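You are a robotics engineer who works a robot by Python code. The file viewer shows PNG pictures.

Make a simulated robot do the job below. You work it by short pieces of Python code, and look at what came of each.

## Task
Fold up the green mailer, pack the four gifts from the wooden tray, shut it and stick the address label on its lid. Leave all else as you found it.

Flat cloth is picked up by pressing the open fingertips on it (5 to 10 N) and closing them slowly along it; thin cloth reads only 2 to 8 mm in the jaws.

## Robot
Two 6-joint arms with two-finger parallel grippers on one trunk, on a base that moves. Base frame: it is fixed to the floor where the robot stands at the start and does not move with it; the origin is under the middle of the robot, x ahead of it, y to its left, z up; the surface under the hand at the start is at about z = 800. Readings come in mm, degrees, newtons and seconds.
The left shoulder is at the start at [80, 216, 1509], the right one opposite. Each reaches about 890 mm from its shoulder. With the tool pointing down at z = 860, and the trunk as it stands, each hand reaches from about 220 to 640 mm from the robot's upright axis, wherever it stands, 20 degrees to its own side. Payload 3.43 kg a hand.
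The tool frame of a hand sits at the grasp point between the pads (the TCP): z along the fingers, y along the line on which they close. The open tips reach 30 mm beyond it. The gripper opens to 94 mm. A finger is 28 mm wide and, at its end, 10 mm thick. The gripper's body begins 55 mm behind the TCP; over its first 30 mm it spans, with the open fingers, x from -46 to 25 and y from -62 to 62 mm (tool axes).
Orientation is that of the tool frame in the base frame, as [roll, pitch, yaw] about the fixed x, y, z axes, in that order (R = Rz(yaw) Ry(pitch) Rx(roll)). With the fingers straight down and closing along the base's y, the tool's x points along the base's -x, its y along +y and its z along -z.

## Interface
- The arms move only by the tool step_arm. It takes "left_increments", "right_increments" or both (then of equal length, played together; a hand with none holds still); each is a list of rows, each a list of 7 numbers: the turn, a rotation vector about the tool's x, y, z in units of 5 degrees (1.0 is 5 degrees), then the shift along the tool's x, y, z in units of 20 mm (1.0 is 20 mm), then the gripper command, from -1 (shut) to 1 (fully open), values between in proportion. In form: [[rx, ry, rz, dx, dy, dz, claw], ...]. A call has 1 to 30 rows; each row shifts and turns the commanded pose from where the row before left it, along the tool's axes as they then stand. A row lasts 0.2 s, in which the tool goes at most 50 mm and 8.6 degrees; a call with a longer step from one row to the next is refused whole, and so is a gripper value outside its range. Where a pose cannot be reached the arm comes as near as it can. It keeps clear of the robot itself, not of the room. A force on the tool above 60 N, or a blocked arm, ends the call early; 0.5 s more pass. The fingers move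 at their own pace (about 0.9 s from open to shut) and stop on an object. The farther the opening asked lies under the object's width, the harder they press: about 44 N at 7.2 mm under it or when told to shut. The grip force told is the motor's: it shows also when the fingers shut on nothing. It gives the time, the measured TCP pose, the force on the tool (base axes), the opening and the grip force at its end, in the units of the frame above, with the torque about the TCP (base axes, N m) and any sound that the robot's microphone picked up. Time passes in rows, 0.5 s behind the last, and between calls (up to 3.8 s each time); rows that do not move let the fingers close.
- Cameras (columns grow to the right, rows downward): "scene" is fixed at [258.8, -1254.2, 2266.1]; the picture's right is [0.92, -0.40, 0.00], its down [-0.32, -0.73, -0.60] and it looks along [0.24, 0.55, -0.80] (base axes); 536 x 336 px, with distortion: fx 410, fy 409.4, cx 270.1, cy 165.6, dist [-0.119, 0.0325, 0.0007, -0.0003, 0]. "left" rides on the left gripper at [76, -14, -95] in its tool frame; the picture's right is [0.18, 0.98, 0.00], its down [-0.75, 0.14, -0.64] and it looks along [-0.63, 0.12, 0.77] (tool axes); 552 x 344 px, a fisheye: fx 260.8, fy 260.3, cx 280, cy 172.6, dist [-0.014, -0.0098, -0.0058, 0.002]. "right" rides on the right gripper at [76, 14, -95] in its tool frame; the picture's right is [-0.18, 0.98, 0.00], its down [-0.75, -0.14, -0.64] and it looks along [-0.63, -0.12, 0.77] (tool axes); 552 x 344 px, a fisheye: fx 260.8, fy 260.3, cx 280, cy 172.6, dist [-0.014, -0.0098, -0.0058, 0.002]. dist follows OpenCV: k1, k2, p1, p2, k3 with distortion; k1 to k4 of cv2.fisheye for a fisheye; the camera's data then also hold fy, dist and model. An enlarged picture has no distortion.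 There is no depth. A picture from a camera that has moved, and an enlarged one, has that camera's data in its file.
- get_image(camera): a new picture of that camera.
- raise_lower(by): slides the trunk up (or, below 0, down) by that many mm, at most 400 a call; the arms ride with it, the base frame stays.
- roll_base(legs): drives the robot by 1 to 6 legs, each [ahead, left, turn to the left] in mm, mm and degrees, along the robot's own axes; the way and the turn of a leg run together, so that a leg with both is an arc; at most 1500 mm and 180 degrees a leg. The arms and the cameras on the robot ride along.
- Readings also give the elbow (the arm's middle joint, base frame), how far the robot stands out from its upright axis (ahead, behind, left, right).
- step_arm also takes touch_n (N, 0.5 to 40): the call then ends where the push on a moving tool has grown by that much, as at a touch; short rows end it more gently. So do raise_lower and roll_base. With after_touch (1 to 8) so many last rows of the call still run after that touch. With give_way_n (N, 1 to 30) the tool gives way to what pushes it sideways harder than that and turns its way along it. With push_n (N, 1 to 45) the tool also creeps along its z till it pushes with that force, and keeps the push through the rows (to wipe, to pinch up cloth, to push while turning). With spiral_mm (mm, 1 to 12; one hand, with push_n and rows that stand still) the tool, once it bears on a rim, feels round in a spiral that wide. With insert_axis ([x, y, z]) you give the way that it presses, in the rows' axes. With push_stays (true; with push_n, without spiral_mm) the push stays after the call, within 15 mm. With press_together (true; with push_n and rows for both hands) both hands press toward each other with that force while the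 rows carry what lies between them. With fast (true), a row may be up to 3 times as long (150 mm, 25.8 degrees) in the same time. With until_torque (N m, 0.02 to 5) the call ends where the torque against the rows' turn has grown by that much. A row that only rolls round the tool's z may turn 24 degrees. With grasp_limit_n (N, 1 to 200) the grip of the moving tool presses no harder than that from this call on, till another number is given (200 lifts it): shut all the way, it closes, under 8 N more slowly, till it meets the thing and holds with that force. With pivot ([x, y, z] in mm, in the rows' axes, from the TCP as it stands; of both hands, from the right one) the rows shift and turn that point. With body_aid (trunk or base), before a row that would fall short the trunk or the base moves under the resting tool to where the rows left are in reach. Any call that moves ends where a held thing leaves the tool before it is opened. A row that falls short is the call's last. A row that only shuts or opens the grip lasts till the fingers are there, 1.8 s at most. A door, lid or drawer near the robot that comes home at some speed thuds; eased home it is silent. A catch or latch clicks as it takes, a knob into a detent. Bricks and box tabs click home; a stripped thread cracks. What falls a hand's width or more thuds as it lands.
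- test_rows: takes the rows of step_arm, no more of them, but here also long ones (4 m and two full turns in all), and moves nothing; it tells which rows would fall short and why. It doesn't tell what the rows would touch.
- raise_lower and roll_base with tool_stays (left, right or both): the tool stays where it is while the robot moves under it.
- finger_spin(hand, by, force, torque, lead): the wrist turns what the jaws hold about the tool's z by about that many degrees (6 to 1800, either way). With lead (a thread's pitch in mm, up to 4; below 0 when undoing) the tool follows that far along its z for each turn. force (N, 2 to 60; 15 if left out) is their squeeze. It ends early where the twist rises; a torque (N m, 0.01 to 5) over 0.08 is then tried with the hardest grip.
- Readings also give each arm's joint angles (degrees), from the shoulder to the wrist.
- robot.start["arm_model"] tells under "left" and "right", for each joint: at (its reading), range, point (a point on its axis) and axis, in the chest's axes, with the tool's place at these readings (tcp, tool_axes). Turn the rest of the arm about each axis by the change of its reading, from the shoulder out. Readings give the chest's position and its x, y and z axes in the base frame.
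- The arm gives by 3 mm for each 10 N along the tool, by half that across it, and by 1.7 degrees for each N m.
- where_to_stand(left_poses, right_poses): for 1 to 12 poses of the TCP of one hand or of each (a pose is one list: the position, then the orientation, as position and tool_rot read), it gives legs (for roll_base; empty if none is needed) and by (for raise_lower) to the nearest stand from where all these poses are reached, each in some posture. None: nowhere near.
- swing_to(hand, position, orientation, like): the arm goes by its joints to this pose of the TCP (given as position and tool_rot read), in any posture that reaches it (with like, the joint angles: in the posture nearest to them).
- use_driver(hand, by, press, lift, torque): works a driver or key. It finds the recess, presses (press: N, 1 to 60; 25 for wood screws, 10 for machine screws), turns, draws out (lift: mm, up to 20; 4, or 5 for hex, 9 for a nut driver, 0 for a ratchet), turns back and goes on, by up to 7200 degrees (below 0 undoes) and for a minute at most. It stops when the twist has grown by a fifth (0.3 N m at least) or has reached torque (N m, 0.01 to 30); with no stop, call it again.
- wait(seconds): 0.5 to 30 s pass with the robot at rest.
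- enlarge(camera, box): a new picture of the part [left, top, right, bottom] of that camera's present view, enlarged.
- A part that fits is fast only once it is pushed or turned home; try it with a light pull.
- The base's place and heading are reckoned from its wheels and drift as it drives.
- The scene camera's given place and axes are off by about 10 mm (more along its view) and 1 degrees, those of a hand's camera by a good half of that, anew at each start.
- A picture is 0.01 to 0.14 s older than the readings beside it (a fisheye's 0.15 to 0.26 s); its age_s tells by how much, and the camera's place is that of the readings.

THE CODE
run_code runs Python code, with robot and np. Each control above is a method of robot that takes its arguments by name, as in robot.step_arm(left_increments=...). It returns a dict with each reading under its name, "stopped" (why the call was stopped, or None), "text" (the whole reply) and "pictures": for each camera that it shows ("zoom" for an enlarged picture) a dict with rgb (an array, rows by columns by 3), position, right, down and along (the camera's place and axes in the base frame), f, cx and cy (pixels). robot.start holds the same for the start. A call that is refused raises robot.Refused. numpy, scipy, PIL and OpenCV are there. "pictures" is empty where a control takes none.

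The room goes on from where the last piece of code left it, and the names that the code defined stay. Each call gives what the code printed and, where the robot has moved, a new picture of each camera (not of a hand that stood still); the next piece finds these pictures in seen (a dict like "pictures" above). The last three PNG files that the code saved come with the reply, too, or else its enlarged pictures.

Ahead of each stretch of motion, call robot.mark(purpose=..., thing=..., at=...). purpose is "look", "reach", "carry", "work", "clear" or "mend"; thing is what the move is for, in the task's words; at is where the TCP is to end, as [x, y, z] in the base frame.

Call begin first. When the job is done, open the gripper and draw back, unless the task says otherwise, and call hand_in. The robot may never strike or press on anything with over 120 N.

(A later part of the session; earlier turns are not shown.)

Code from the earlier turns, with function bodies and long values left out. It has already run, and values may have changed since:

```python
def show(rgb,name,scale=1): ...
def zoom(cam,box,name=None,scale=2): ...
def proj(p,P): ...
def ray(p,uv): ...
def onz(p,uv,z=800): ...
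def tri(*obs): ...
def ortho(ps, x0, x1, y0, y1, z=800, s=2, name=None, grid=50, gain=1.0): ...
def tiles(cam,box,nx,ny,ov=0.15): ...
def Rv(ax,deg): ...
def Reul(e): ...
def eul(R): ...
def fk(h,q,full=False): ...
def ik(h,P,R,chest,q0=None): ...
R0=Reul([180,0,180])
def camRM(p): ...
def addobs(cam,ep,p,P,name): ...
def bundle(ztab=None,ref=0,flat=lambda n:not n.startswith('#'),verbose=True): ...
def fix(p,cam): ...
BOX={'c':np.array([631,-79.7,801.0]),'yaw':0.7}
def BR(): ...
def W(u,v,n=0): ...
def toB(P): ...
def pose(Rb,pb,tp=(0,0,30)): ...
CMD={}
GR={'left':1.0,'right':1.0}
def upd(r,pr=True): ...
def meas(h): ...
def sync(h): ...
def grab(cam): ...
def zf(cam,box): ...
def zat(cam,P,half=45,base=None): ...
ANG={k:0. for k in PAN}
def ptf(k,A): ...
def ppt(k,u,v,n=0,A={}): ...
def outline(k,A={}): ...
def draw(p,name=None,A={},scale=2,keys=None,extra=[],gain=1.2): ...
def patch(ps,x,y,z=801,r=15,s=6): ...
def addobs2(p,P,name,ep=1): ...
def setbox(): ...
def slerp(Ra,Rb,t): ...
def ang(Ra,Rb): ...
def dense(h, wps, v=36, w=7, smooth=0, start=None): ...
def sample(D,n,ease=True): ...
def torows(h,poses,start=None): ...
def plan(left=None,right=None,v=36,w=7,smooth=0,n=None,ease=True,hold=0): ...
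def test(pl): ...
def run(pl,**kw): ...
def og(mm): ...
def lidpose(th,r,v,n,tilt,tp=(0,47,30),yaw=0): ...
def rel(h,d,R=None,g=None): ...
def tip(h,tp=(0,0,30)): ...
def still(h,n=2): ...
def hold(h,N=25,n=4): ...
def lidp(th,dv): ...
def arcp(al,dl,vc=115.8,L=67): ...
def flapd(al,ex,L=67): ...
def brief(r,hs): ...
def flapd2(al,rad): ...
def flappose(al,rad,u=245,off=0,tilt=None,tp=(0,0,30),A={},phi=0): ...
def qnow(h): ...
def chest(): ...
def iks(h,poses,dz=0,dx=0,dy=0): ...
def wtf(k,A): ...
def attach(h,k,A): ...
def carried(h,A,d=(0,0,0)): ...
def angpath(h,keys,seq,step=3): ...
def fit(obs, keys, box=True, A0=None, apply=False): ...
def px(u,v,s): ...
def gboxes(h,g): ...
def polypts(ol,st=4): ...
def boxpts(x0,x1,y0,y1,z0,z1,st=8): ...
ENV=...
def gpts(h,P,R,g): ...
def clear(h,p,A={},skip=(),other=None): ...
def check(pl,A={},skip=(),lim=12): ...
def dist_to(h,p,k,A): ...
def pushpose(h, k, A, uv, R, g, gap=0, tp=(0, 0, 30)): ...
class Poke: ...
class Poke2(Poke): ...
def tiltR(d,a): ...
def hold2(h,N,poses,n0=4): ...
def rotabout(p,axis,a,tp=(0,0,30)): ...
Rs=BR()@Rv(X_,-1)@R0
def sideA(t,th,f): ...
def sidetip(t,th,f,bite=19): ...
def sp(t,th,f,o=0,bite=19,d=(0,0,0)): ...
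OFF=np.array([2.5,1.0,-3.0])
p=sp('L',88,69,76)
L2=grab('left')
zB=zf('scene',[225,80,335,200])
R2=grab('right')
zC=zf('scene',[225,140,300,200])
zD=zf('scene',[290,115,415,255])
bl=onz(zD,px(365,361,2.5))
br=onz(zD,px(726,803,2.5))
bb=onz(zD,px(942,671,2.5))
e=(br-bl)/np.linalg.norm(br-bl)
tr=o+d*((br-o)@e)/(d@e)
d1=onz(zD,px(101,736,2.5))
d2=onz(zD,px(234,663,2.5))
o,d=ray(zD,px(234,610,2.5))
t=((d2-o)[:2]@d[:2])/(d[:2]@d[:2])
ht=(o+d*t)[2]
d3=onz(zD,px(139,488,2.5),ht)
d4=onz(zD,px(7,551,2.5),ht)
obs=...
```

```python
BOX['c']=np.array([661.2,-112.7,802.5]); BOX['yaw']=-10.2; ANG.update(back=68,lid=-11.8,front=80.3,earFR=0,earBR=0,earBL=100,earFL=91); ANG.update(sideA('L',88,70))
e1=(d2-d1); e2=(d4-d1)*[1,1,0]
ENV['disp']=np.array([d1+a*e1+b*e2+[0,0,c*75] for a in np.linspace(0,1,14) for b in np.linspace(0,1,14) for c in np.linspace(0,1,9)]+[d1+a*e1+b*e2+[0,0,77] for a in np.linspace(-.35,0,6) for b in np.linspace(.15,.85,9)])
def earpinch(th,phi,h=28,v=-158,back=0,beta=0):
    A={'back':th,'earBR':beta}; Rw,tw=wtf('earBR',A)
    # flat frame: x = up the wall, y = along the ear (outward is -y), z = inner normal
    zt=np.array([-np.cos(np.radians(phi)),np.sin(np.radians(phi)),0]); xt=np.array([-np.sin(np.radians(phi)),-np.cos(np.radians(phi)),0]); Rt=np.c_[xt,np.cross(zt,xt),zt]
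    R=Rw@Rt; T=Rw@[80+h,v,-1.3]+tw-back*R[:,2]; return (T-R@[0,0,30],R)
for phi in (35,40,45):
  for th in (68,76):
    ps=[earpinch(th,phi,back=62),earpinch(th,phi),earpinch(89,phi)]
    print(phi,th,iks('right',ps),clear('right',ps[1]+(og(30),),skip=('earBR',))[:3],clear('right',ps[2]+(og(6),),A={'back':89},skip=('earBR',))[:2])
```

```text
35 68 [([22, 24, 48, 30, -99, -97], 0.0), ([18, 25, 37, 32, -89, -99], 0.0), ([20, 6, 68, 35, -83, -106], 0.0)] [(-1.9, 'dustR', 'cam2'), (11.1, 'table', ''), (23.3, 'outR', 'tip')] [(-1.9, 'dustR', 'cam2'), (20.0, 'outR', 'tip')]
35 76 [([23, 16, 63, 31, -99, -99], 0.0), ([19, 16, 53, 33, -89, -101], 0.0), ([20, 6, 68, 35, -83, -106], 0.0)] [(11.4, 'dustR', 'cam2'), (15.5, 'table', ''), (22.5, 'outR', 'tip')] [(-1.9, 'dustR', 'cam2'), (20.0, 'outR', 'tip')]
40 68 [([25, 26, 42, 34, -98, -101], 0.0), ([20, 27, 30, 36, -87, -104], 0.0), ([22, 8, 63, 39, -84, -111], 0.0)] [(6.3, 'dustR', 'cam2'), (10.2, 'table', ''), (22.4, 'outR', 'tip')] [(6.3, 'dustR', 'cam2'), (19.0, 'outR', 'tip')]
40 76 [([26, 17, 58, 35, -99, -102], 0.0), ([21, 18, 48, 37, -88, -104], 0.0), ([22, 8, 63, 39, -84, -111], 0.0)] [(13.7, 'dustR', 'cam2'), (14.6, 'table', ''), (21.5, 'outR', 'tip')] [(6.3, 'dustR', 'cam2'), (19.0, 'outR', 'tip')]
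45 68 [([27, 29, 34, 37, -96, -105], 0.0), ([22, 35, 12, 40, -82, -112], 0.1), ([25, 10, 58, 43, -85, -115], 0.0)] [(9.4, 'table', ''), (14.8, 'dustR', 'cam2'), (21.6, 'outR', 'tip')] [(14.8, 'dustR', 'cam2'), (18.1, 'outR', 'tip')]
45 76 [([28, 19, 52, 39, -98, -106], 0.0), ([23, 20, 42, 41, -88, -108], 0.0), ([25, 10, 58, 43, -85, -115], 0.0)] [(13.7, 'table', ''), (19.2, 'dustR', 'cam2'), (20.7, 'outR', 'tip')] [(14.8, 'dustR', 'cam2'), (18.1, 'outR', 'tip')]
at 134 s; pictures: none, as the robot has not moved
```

```python
import inspect
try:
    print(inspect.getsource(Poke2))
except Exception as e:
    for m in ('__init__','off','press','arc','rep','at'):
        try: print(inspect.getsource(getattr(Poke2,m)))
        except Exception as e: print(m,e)
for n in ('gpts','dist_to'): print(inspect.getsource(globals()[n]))
print(Rs,OFF,R0,CMD,GR)
pS=grab('scene'); pL=grab('left'); pR=grab('right')
draw(pL,'l.png',{},2); draw(pR,'r.png',{},2); draw(pS,'s.png',{},2)
```

```text
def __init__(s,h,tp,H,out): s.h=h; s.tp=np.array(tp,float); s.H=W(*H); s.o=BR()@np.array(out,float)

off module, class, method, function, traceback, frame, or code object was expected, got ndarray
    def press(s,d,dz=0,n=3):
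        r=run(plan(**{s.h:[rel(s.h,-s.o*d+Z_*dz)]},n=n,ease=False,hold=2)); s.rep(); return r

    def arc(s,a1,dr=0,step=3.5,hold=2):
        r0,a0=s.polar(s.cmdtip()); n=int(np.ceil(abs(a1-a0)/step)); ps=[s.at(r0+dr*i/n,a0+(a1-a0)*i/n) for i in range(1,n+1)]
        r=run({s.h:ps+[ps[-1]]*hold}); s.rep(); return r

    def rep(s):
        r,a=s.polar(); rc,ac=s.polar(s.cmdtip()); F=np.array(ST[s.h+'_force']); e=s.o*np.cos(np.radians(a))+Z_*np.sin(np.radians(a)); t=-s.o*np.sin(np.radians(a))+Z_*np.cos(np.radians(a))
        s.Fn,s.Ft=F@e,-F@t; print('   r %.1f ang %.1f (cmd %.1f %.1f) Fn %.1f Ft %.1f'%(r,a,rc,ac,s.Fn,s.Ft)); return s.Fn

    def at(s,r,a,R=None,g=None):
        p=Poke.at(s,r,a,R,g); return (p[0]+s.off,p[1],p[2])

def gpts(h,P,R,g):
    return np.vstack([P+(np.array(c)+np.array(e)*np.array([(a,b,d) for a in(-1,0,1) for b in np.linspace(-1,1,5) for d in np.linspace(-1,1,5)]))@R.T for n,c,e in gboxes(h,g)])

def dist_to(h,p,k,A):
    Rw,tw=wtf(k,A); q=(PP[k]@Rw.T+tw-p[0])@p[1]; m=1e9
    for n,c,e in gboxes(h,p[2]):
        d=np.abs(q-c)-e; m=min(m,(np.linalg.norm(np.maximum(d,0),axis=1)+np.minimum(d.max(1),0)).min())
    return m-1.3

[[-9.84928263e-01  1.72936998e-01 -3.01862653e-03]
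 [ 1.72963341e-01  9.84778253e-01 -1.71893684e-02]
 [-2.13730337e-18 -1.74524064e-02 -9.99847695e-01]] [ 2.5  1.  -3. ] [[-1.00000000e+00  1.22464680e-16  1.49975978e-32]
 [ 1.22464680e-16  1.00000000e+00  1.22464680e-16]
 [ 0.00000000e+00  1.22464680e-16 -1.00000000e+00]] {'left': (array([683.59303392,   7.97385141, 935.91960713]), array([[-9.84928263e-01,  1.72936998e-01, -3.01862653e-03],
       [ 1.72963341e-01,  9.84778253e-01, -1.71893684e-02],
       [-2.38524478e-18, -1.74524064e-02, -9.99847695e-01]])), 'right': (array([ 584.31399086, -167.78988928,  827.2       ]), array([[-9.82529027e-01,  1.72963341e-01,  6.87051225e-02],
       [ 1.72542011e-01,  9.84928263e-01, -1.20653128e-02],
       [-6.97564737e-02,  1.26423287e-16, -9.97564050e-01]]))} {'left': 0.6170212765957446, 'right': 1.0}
at 134 s; pictures: l.png, r.png, s.png
```

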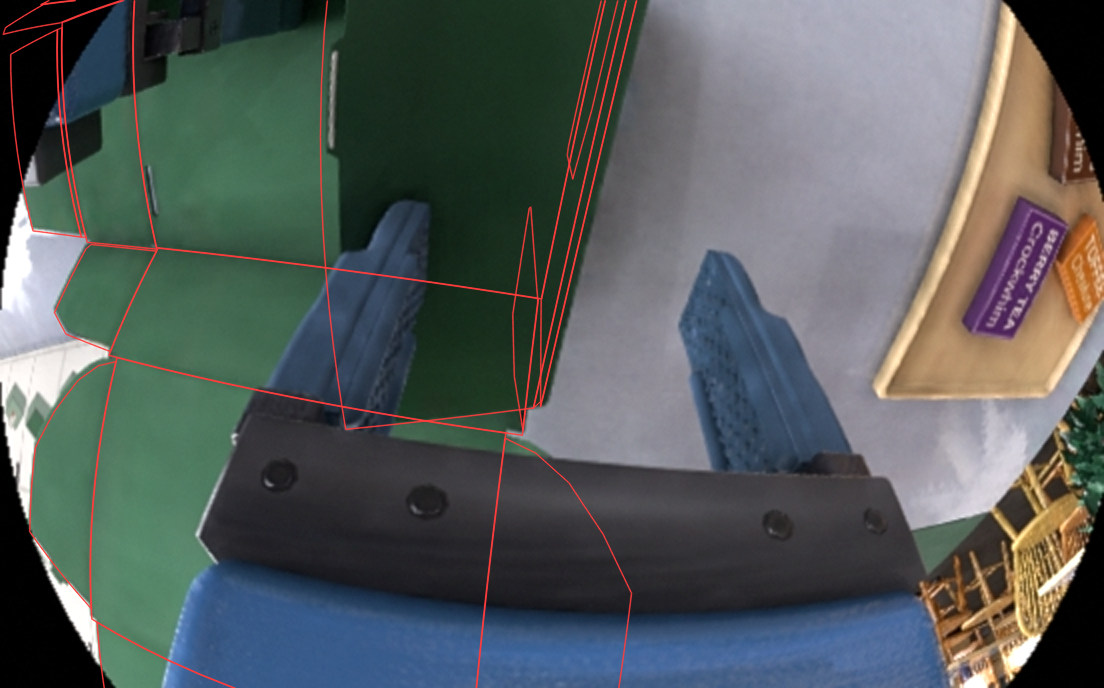

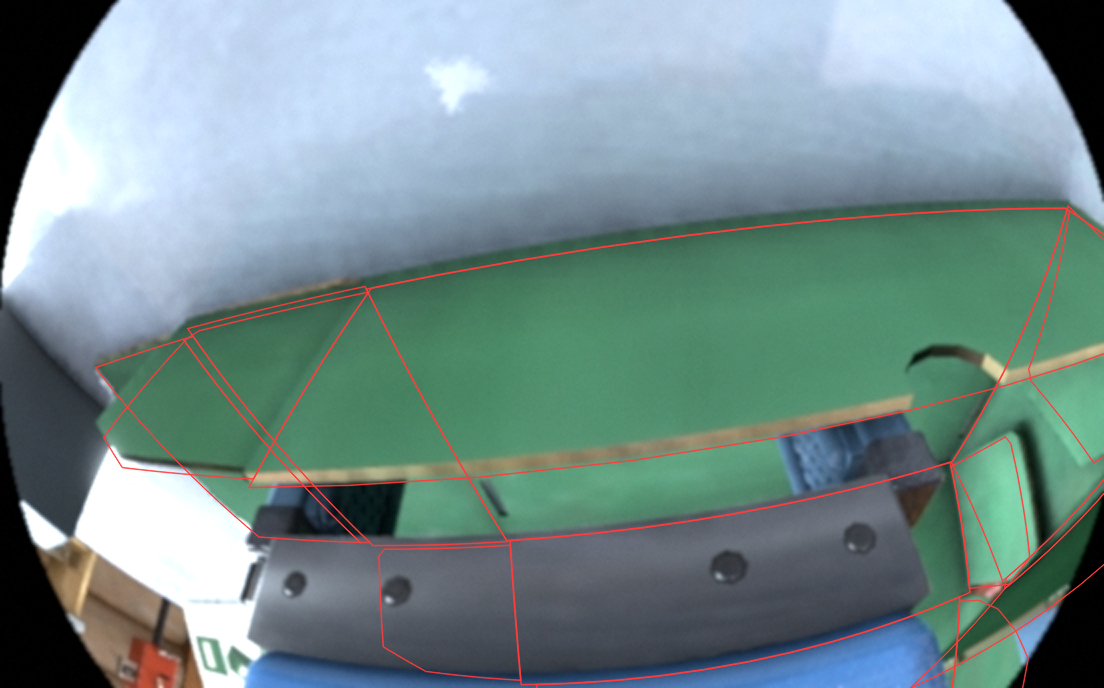

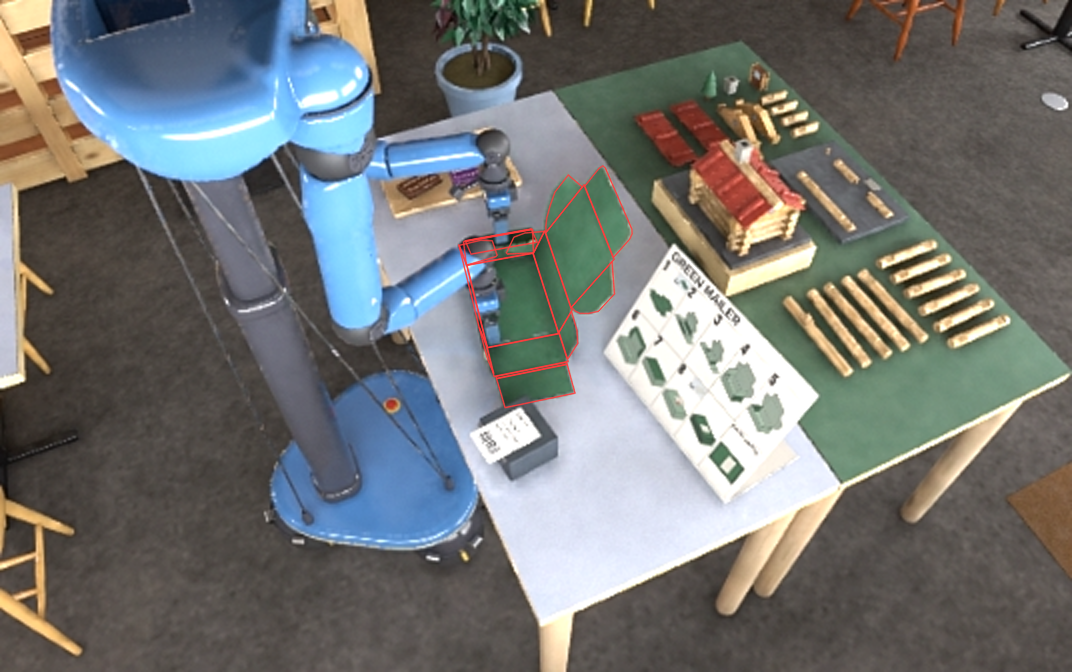

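```python
for th in (68,76,89):
    p=earpinch(th,45); print(th,toB(p[0]+p[1]@[0,0,30]).round(1),(BR().T@p[1]).round(2).tolist(),clear('right',p+(og(34),),{'back':th})[:4])
p=earpinch(76,45,back=62); print(toB(p[0]+p[1]@[0,0,30]).round(1),clear('right',p+(og(34),))[:4])
print(clear('right',earpinch(76,45)+(og(34),))[:4])
```

```text
68 [  91.7 -158.    25.5] [[-0.26, -0.93, -0.26], [-0.71, 0.0, 0.71], [-0.66, 0.37, -0.66]] [(8.7, 'table', ''), (13.7, 'earBR', 'finger'), (14.8, 'dustR', 'cam2'), (22.4, 'outR', 'tip')]
76 [  88.  -158.    26.8] [[-0.17, -0.97, -0.17], [-0.71, 0.0, 0.71], [-0.69, 0.24, -0.69]] [(13.2, 'table', ''), (13.7, 'earBR', 'finger'), (14.8, 'dustR', 'cam2'), (21.2, 'outR', 'tip')]
89 [  81.8 -158.    28. ] [[-0.01, -1.0, -0.01], [-0.71, 0.0, 0.71], [-0.71, 0.02, -0.71]] [(13.7, 'earBR', 'finger'), (14.8, 'dustR', 'cam2'), (18.5, 'outR', 'tip'), (20.1, 'table', '')]
[  98.7 -201.8   69.4] [(14.3, 'earBR', 'tip'), (41.0, 'dustR', 'tip'), (55.7, 'table', ''), (63.8, 'inR', 'tip')]
[(4.1, 'earBR', 'finger'), (13.2, 'table', ''), (19.2, 'dustR', 'cam2'), (21.2, 'outR', 'tip')]
at 134 s; pictures: none, as the robot has not moved
```

```python
E0=earpinch(74,45,back=66); E1=earpinch(74,45)
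Rc=CMD['right'][1]
def tp_(pb,R,g): return (W(*pb)-R@[0,0,30],R,g)
wps=[tp_((-56,-72,28),Rc,og(85)),tp_((-15,-130,75),slerp(Rc,E0[1],0.3),og(50)),tp_((55,-195,95),slerp(Rc,E0[1],0.8),og(36)),E0+(og(36),),E1+(og(36),)]
pl=plan(right=wps,smooth=25)
check(pl,{},lim=25); test(pl)
print(iks('right',pl['right'][::3]))
```

```text
right 18 rows; near: {'front': (7.5, 'tip', 0), 'earFR': (8.0, 'tip', 0), 'floor': (9.9, 'tip', 0), 'outR': (9.9, 'tip', 0), 'table': (11.8, '', 17), 'earBR': (7.5, 'finger', 16), 'dustR': (16.7, 'cam2', 17)}
18 rows: every row is in reach
[([-28, -13, 93, -2, -77, 38], 0.0), ([-10, -18, 104, 7, -77, 4], 0.0), ([9, -16, 104, 21, -82, -32], 0.0), ([22, -7, 95, 31, -92, -61], 0.0), ([28, 4, 80, 37, -101, -84], 0.0), ([26, 21, 46, 39, -95, -106], 0.0)]
at 134 s; pictures: scene
```

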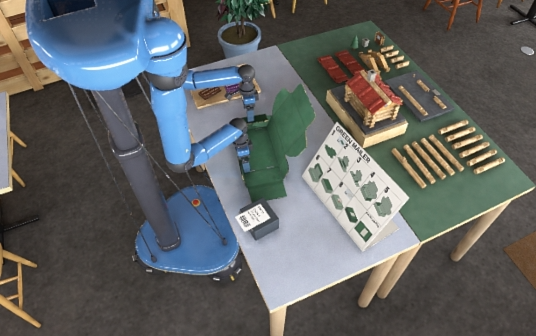

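```python
robot.mark(purpose='reach',thing='back wall of the green mailer, by its right ear',at=E1[0].round().tolist())
r=run(pl)
pR=grab('right'); pL=grab('left')
draw(pR,'r.png',{},2); draw(pL,'l.png',{},2)
```

```text
t 137.7 stopped: None []
   left P [682.8   7.9 935.4] c-m [0.8 0.1 0.5] 0.4 F [-0.5, 0.3, 1.9] T [-0.01, 0.03, -0.03] open 75.4 0.1 q [-21, 1, 0, 96, 1, -97, 11]
   right P [ 724.  -305.3  848.1] c-m [-1.2 -0.6  1.3] 0.4 F [0.2, -0.4, 0.8] T [-0.02, 0.01, 0.01] open 36.1 0.1 q [22, 22, 0, 37, 40, -87, -108]
at 138 s; pictures: scene, right, r.png, l.png
```

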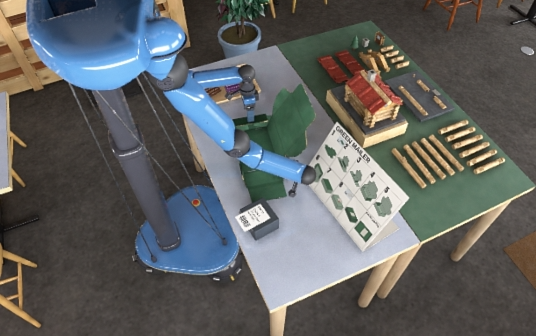

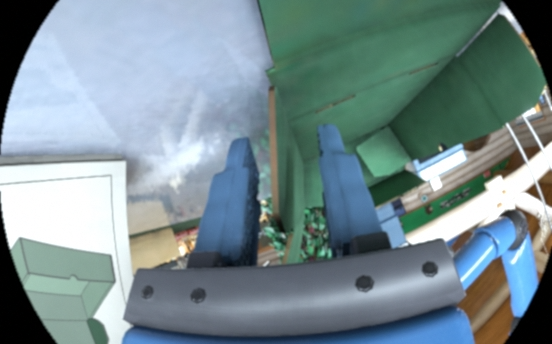

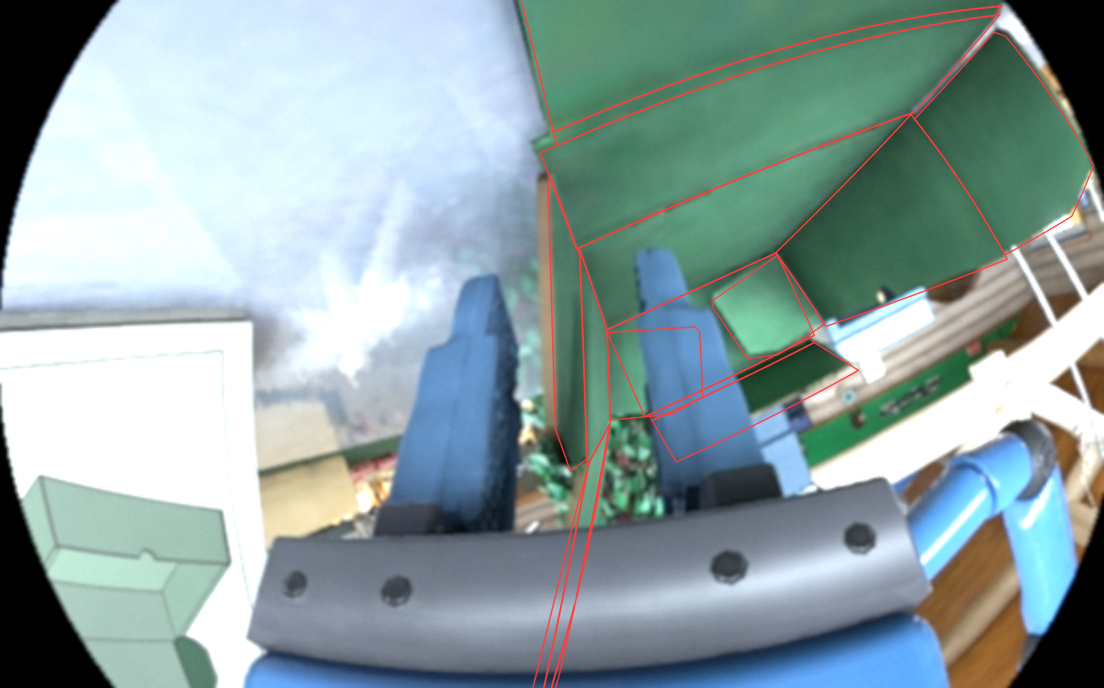

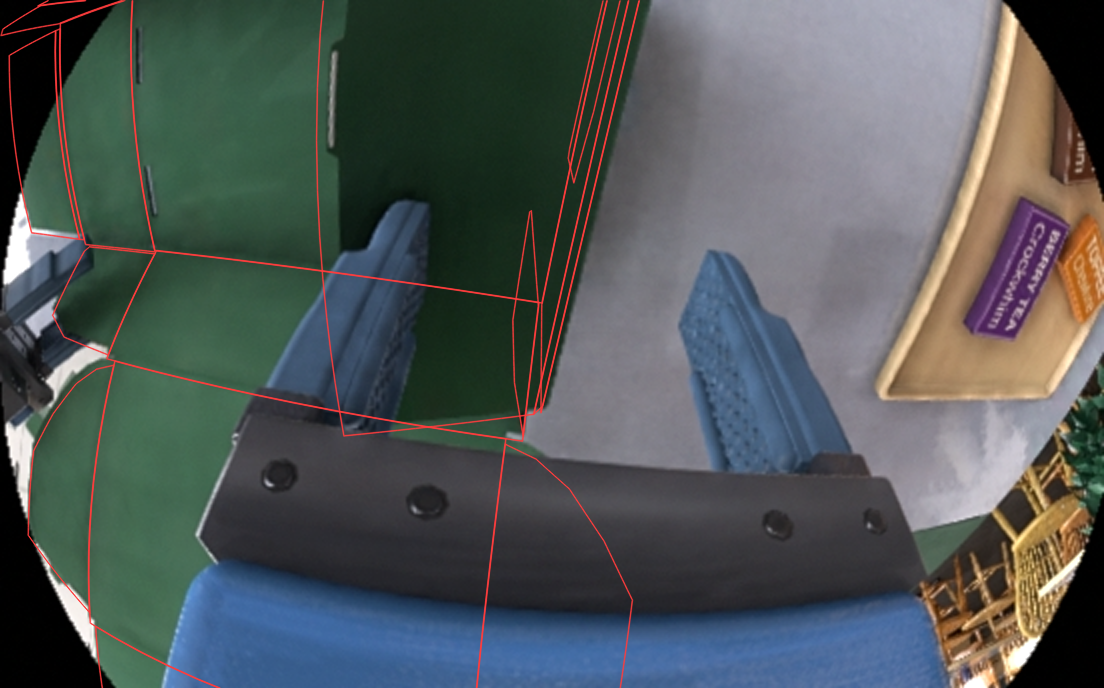

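```python
robot.mark(purpose='work',thing='back wall of the green mailer: hold it upright',at=earpinch(89,45)[0].round().tolist())
ps=[earpinch(72,45)+(og(20),),earpinch(70,45)+(og(4),),earpinch(70,45)+(-1,),earpinch(70,45)+(-1,),earpinch(70,45)+(-1,)]+[earpinch(t,45)+(-1,) for t in (72,75,78,81,84,87,89,89)]
r=run({'right':ps})
pR=grab('right'); pL=grab('left')
A={'back':89,'earBL':95}
draw(pR,'r.png',A,2); draw(pL,'l.png',A,2)
```

```text
t 145.6 stopped: None []
   left P [682.8   8.  935.1] c-m [ 0.8 -0.   0.8] 0.4 F [0.8, 0.2, 1.7] T [-0.06, 0.01, 0.04] open 75.5 0.0 q [-21, 1, 0, 96, 1, -97, 11]
   right P [ 710.5 -302.3  849.3] c-m [-0.2 -1.3  2.4] 0.6 F [0.8, 0.9, 0.1] T [-0.19, 0.14, -0.01] open 6.8 12.0 q [24, 10, 0, 57, 43, -84, -115]
at 146 s; pictures: scene, right, r.png, l.png
```

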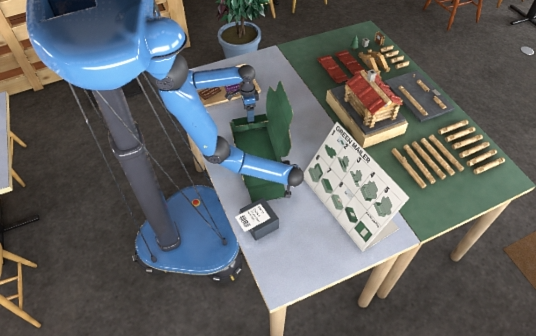

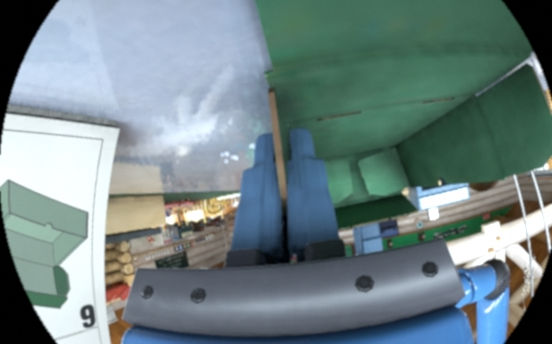

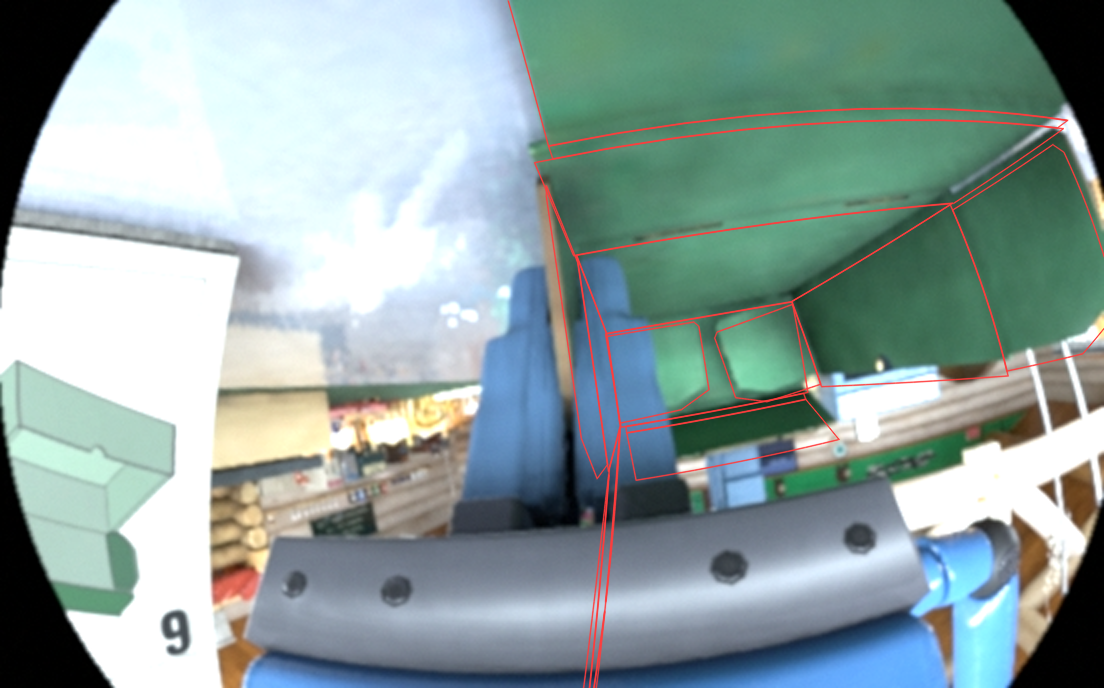

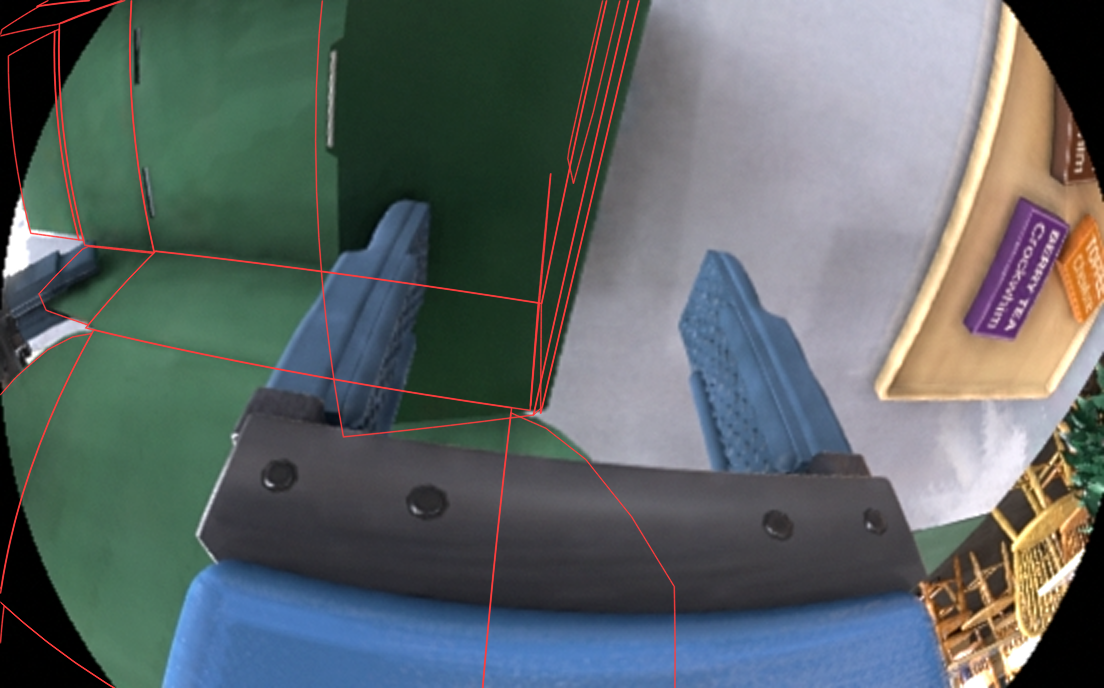

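```python
ANG.update({'back':88.5,'earBL':95})
z=zf('right',[300,110,460,250]); draw(z,'z.png',{},2,keys=['outL','ridgeL','inL','earFL','earBL','front'],gain=1.6); show(np.clip(z['rgb']*1.7,0,255).astype(np.uint8),'z0.png',2)
print(z['rgb'].shape)
```

```text
(552, 552, 3)
at 146 s; pictures: z.png, z0.png
```

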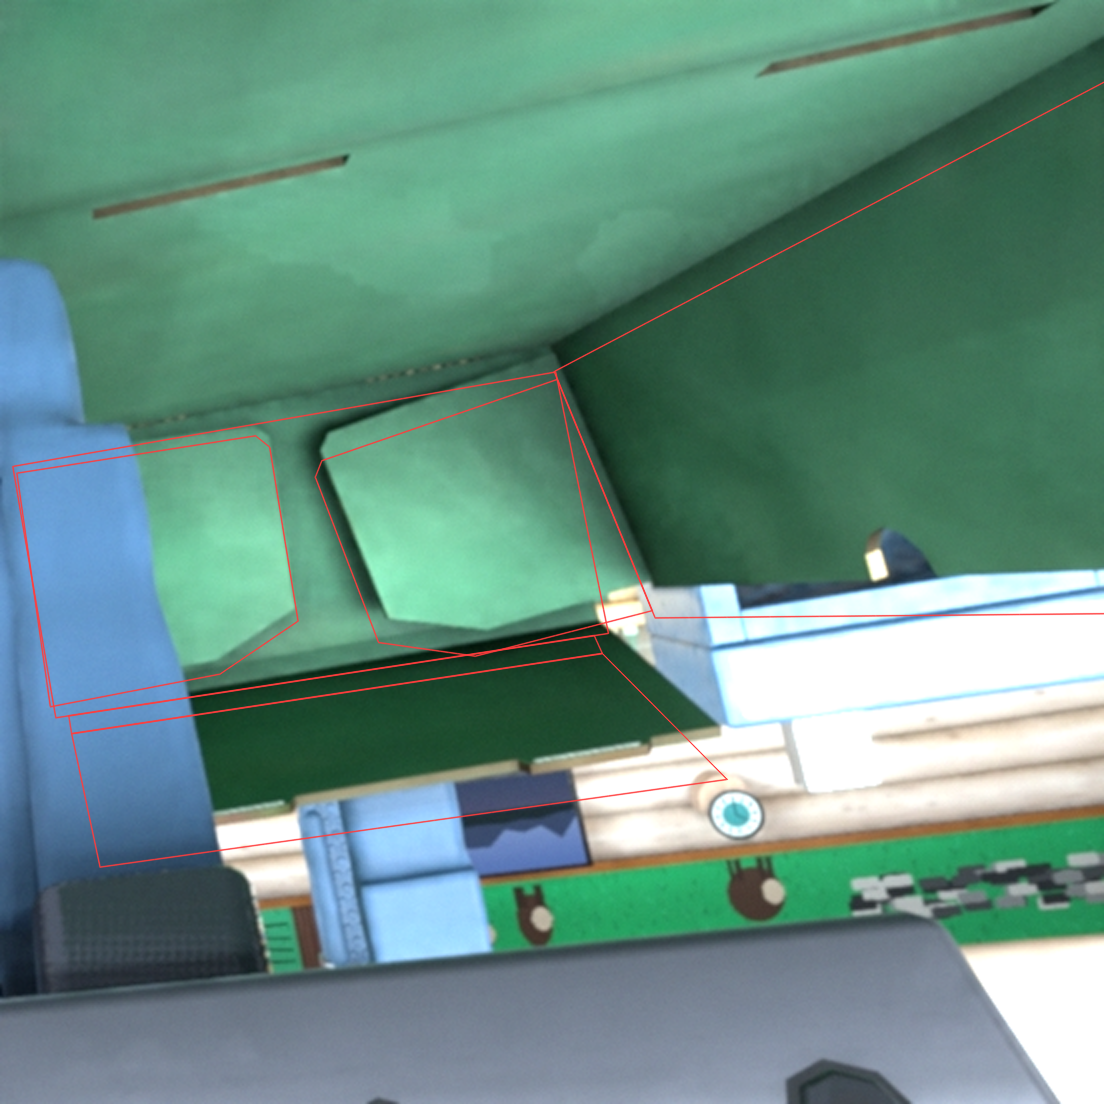

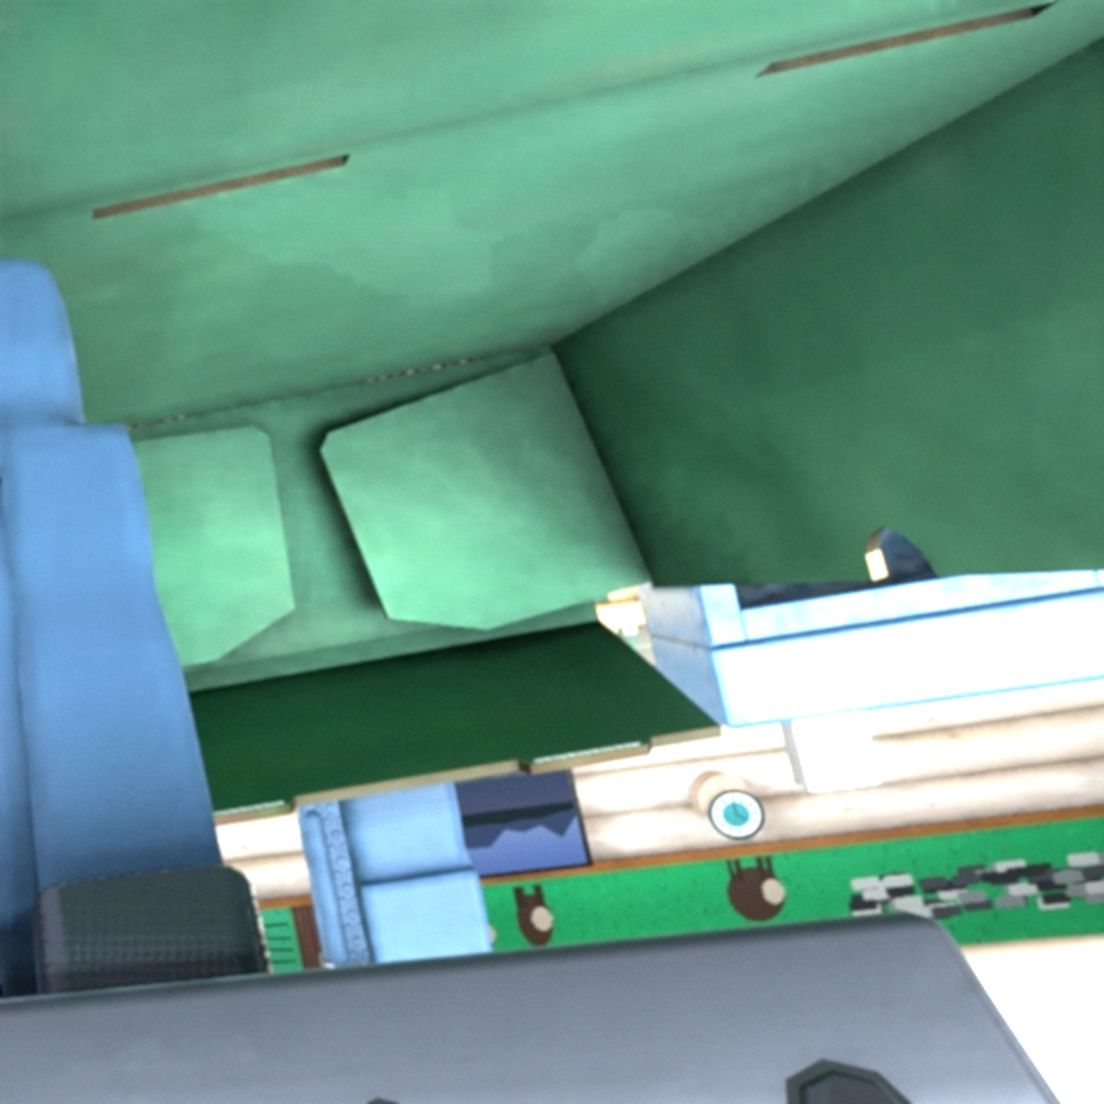

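```python
def rollpose(t,f,bite=26,vout=127.3,omax=76,dn=-1.5,u=0,th=90):
    s=1 if t=='L' else -1; A=sideA(t,th,f); c=toB(ppt('in'+t,0,s*(283-bite),-2.5,A)); vc=abs(c[1])
    o=min(omax,vout+max(0,(125-f))*0.55-vc)
    return (W(u,s*vc,c[2]+dn)-Rs@[0,-s*o/2,30],Rs,og(o))
for f in (75,82,90,105,120,135,150,165,172,180):
    p=rollpose('L',f); o=(p[2]+1)*47
    print(f,toB(p[0]).round(1),round(o,1),'in',toB(p[0]+p[1]@[0,-o/2,30]).round(1),'out',toB(p[0]+p[1]@[0,o/2,30]).round(1),clear('left',p,sideA('L',90,f))[:4])
print(toB(CMD['left'][0]),toB(meas('left')[0]))
```

```text
75 [ -0.2 111.6 125.7] 76.0 in [ 0.  73.1 96.4] out [ -0.3 149.1  95.1] [(-3.3, 'inL', 'tip'), (27.2, 'ridgeL', 'tip'), (27.4, 'outL', 'tip'), (34.2, 'earFL', 'tip')]
82 [ -0.2 109.8 119.6] 76.0 in [ 0.  71.3 90.3] out [ -0.3 147.3  89. ] [(-2.4, 'inL', 'tip'), (22.5, 'ridgeL', 'tip'), (22.6, 'outL', 'tip'), (29.1, 'earFL', 'tip')]
90 [ -0.2 108.7 112.5] 76.0 in [-0.  70.1 83.2] out [ -0.3 146.1  81.9] [(-1.6, 'inL', 'tip'), (19.1, 'outL', 'tip'), (19.3, 'ridgeL', 'tip'), (24.5, 'earFL', 'tip')]
105 [-1.00e-01  1.05e+02  9.92e+01] 67.7 in [ 0.  70.6 69.7] out [ -0.3 138.3  68.6] [(-0.9, 'inL', 'tip'), (10.9, 'outL', 'tip'), (11.6, 'ridgeL', 'tip'), (13.9, 'earFL', 'tip')]
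120 [-1.000e-01  1.028e+02  8.650e+01] 55.5 in [ 0.  74.5 56.9] out [ -0.2 130.   56. ] [(-0.7, 'inL', 'tip'), (2.6, 'outL', 'tip'), (3.2, 'ridgeL', 'finger'), (5.6, 'earFL', 'tip')]
135 [-1.000e-01  1.049e+02  7.520e+01] 45.8 in [-0.  81.5 45.6] out [ -0.2 127.3  44.8] [(-0.6, 'inL', 'tip'), (-0.6, 'outL', 'finger'), (0.3, 'ridgeL', 'finger'), (2.3, 'earFL', 'finger')]
150 [-1.000e-01  1.097e+02  6.620e+01] 36.3 in [-0.  91.  36.5] out [ -0.2 127.3  35.9] [(-0.7, 'inL', 'tip'), (-0.6, 'outL', 'finger'), (0.6, 'ridgeL', 'finger'), (2.3, 'earFL', 'finger')]
165 [-1.000e-01  1.154e+02  6.000e+01] 24.8 in [  0.  102.5  30.2] out [-1.000e-01  1.273e+02  2.980e+01] [(-0.9, 'inL', 'tip'), (-0.7, 'outL', 'finger'), (0.9, 'ridgeL', 'finger'), (2.4, 'earFL', 'finger')]
172 [ -0.  118.3  58.2] 19.0 in [ -0.  108.3  28.3] out [-1.000e-01  1.273e+02  2.800e+01] [(-1.0, 'inL', 'tip'), (-0.6, 'outL', 'finger'), (1.0, 'ridgeL', 'finger'), (2.4, 'earFL', 'finger')]
180 [ -0.  121.7  57. ] 12.2 in [  0.  115.1  27.1] out [-1.000e-01  1.273e+02  2.690e+01] [(-3.0, 'inL', 'finger'), (-2.2, 'earBL', 'finger'), (-1.8, 'ridgeL', 'finger'), (-0.7, 'outL', 'finger')]
[  0.66962799 122.73213915 133.41960713] [-1.15503024e-01  1.22617440e+02  1.32600000e+02]
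at 146 s; pictures: none, as the robot has not moved
```

```python
robot.mark(purpose='work',thing='left side wall of the green mailer: roll it over the ears',at=rollpose('L',180)[0].round().tolist())
ps=[rollpose('L',f,bite=b) for f,b in ((75,29),(82,29),(90,28),(98,27),(105,26),(112,26),(120,26),(128,26),(135,26),(142,26),(150,26),(157,26),(157,26))]
r=run({'left':ps},touch_n=10)
pR=grab('right'); pL=grab('left')
A=sideA('L',90,157)
draw(pL,'l.png',A,2)
z=zf('right',[300,110,460,250]); show(np.clip(z['rgb']*1.7,0,255).astype(np.uint8),'z0.png',1.5)
```

```text
t 148.8 stopped: stopped in row 10 (left hand): the force on the tool changed by as much as was asked; the commanded pose now lies on the row's line, as far along as the tool got []
   left P [676.2 -10.4 883.7] c-m [0. 0. 0.] 0.0 F [-1.5, 6.0, -0.9] T [-0.06, -0.03, 0.09] open 40.7 4.2 q [-24, 1, 0, 86, 1, -87, 14]
   right P [ 711.5 -305.   849.2] c-m [-1.2  1.4  2.5] 0.6 F [1.1, -6.1, -1.7] T [0.05, 0.07, -0.11] open 6.8 12.4 q [24, 10, 0, 57, 43, -84, -115]
at 149 s; pictures: scene, left, l.png, z0.png
```

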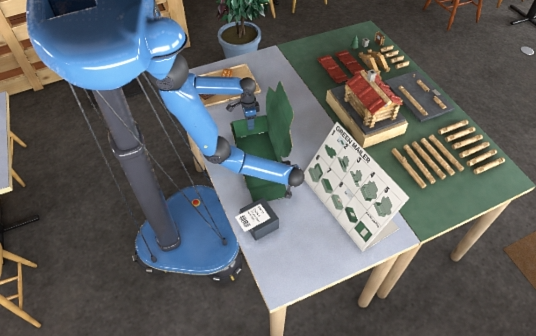

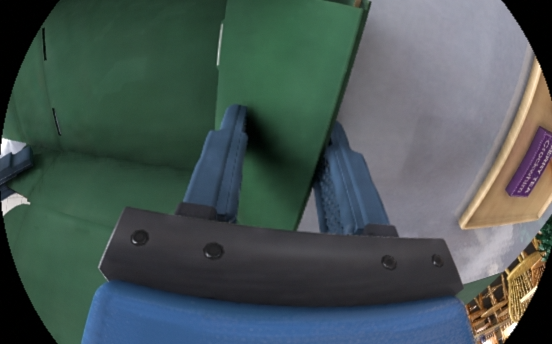

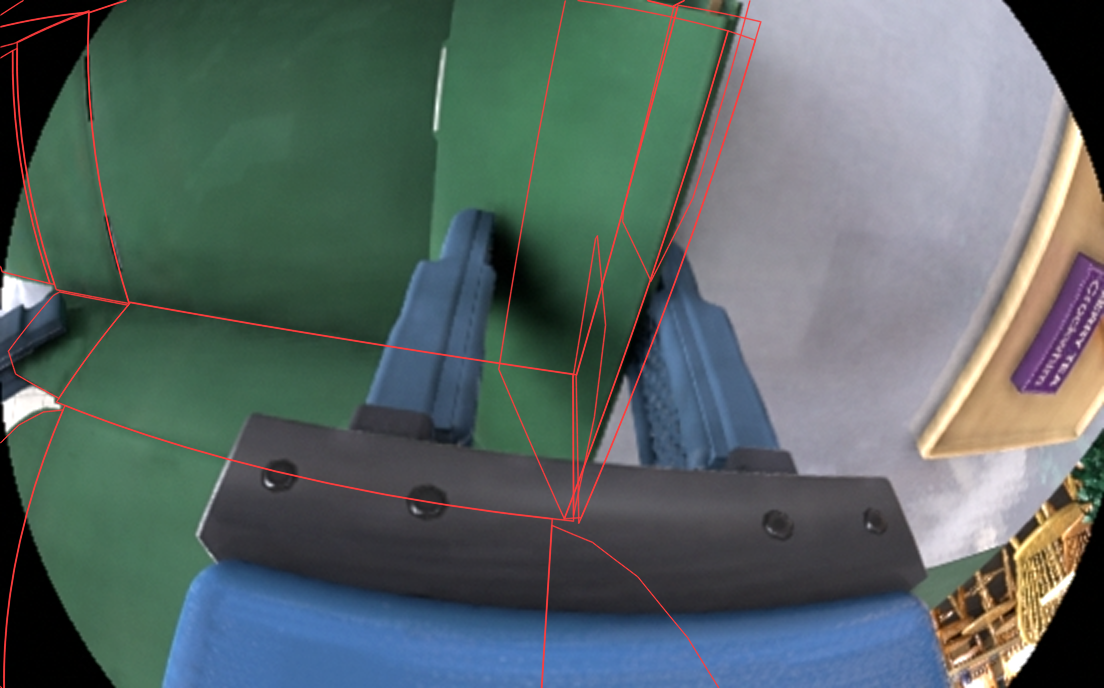

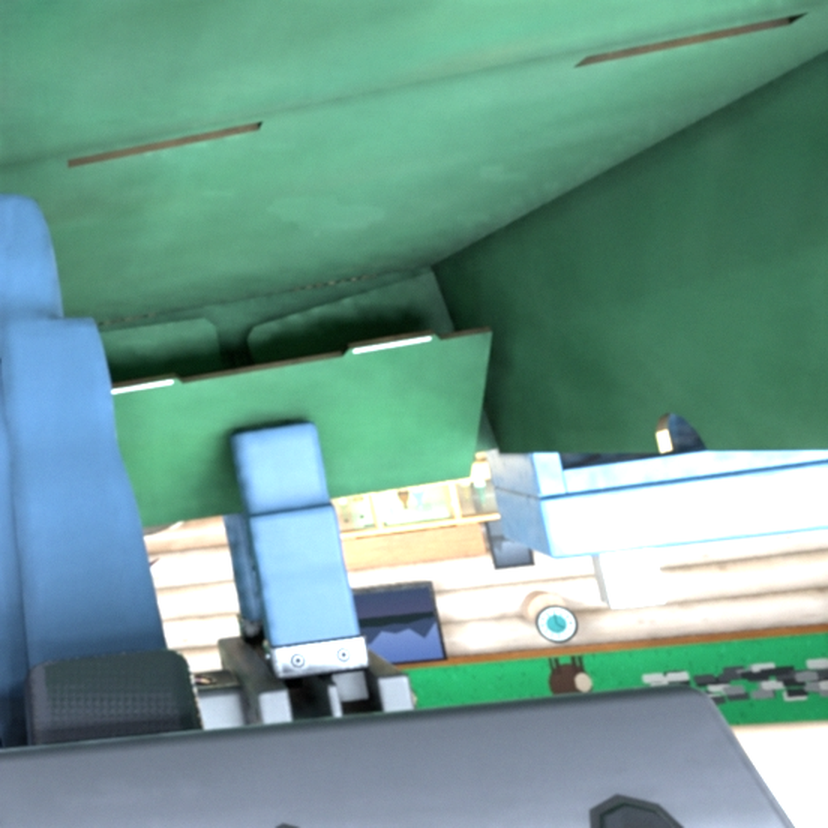

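```python
print(toB(meas('left')[0]))
ps=[rollpose('L',f,vout=vo) for f,vo in ((140,129.5),(146,129.5),(152,129.5),(158,129),(164,128.5),(169,128),(169,128),(169,128))]
r=run({'left':ps},touch_n=14)
pR=grab('right'); pL=grab('left')
A=sideA('L',90,169)
draw(pL,'l.png',A,2)
z=zf('right',[300,110,460,250]); show(np.clip(z['rgb']*1.7,0,255).astype(np.uint8),'z0.png',1.5)
```

```text
[ -3.35283482 103.3394818   81.2       ]
t 150.8 stopped: None []
   left P [6.837e+02 7.000e-01 8.641e+02] c-m [-1.8  2.2 -2.7] 0.4 F [-2.0, 3.0, 8.2] T [-0.13, 0.05, 0.02] open 23.4 4.4 q [-21, 2, 0, 81, 1, -83, 11]
   right P [ 711.  -303.3  849.2] c-m [-0.7 -0.3  2.5] 0.5 F [0.5, -2.7, -0.9] T [0.03, 0.07, -0.07] open 6.8 12.1 q [24, 10, 0, 57, 43, -84, -115]
at 151 s; pictures: scene, left, l.png, z0.png
```

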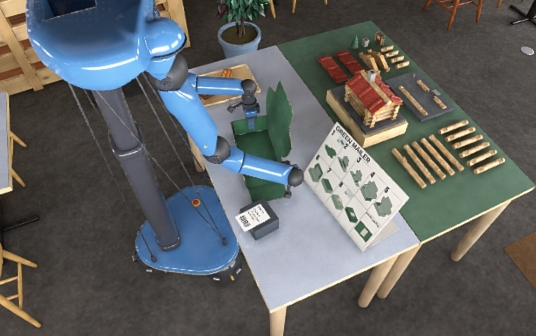

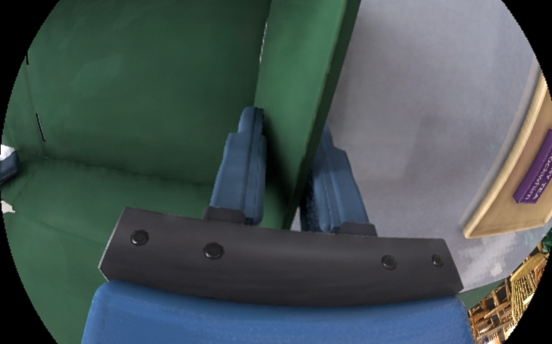

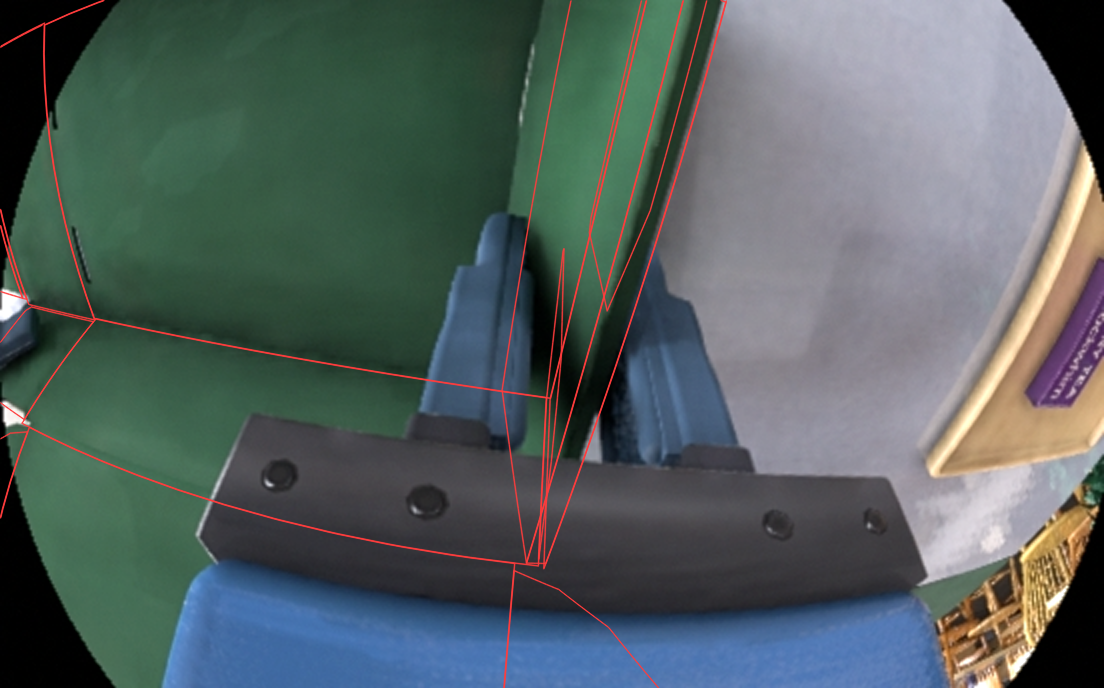

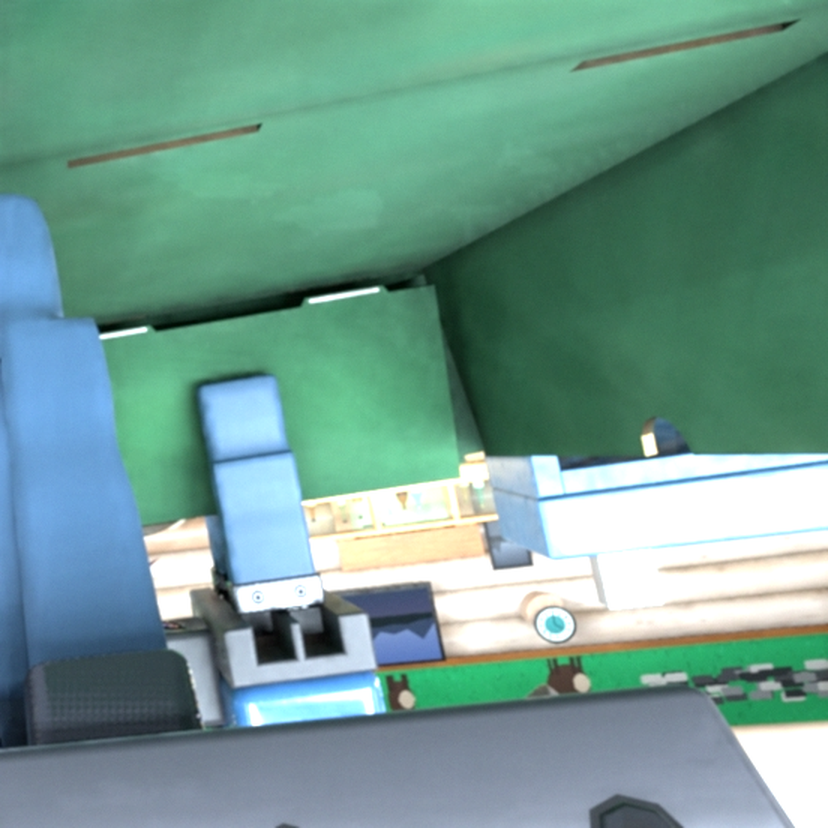

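```python
print(toB(meas('left')[0]),toB(CMD['left'][0]))
ps=[(W(0,v,58.5),Rs,og(o)) for v,o in ((119.5,17),(120.8,14),(122,11),(122.3,8),(122.3,7),(122.3,7),(122.3,7))]
r=run({'left':ps})
print(r['text'])
pR=grab('right'); pL=grab('left')
A=sideA('L',90,180)
draw(pL,'l.png',A,2)
z=zf('right',[300,110,460,250]); show(np.clip(z['rgb']*1.7,0,255).astype(np.uint8),'z0.png',1.5)
```

```text
[  2.06299163 115.5921886   61.6       ] [-4.87195703e-02  1.17404976e+02  5.88502513e+01]
t 152.6 stopped: None []
   left P [684.5   6.  862.4] c-m [-1.6  1.7 -1.4] 0.2 F [-0.7, 1.3, 4.2] T [0.2, -0.02, 0.02] open 12.3 44.1 q [-21, 2, 0, 81, 1, -83, 11]
   right P [ 711.1 -303.   849.4] c-m [-0.8 -0.6  2.3] 0.5 F [-0.1, -2.2, 0.7] T [-0.03, 0.06, -0.04] open 6.8 12.6 q [24, 10, 0, 57, 43, -84, -115]
time_s: 152.6
left_position: [684.5, 6.0, 862.4]
left_tool_rot: [-179.2, 0.0, 170.0]
left_force: [-0.7, 1.3, 4.2]
left_mean force: [-0.69, 1.2, 4.12]
left_wrist_torque: [0.2, -0.02, 0.02]
left_opening: 12.3
left_grasp_force: 44.1
left_joint angles: [-21.0, 2.4, 0.0, 80.9, 0.9, -83.1, 11.1]
left_elbow: [394.4, 121.4, 1142.3]
right_position: [711.1, -303.0, 849.4]
right_tool_rot: [177.9, 44.9, -101.8]
right_force: [-0.1, -2.2, 0.7]
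right_mean force: [0.22, -2.3, -0.04]
right_wrist_torque: [-0.03, 0.06, -0.04]
right_opening: 6.8
right_grasp_force: 12.6
right_joint angles: [24.1, 10.0, 0.0, 57.2, 43.1, -84.3, -114.6]
right_elbow: [434.3, -330.3, 1153.8]
left joints allow a turn about the tool's z of: [180.0, -160.0]
trunk travel left (down, up): [-834.0, 6.0]
robot x, y, heading: [265.0, -74.2, -0.4]
stands out: [491.0, 410.0, 357.0, 435.0]
chest position: [265.0, -74.8, 1501.4]
chest axes: [[1.0, -0.0046, 0.0002], [0.0046, 1.0, 0.0002], [-0.0002, -0.0002, 1.0]]
stops so far: 1, the hardest at 79 N
at 153 s; pictures: scene, left, l.png, z0.png
```

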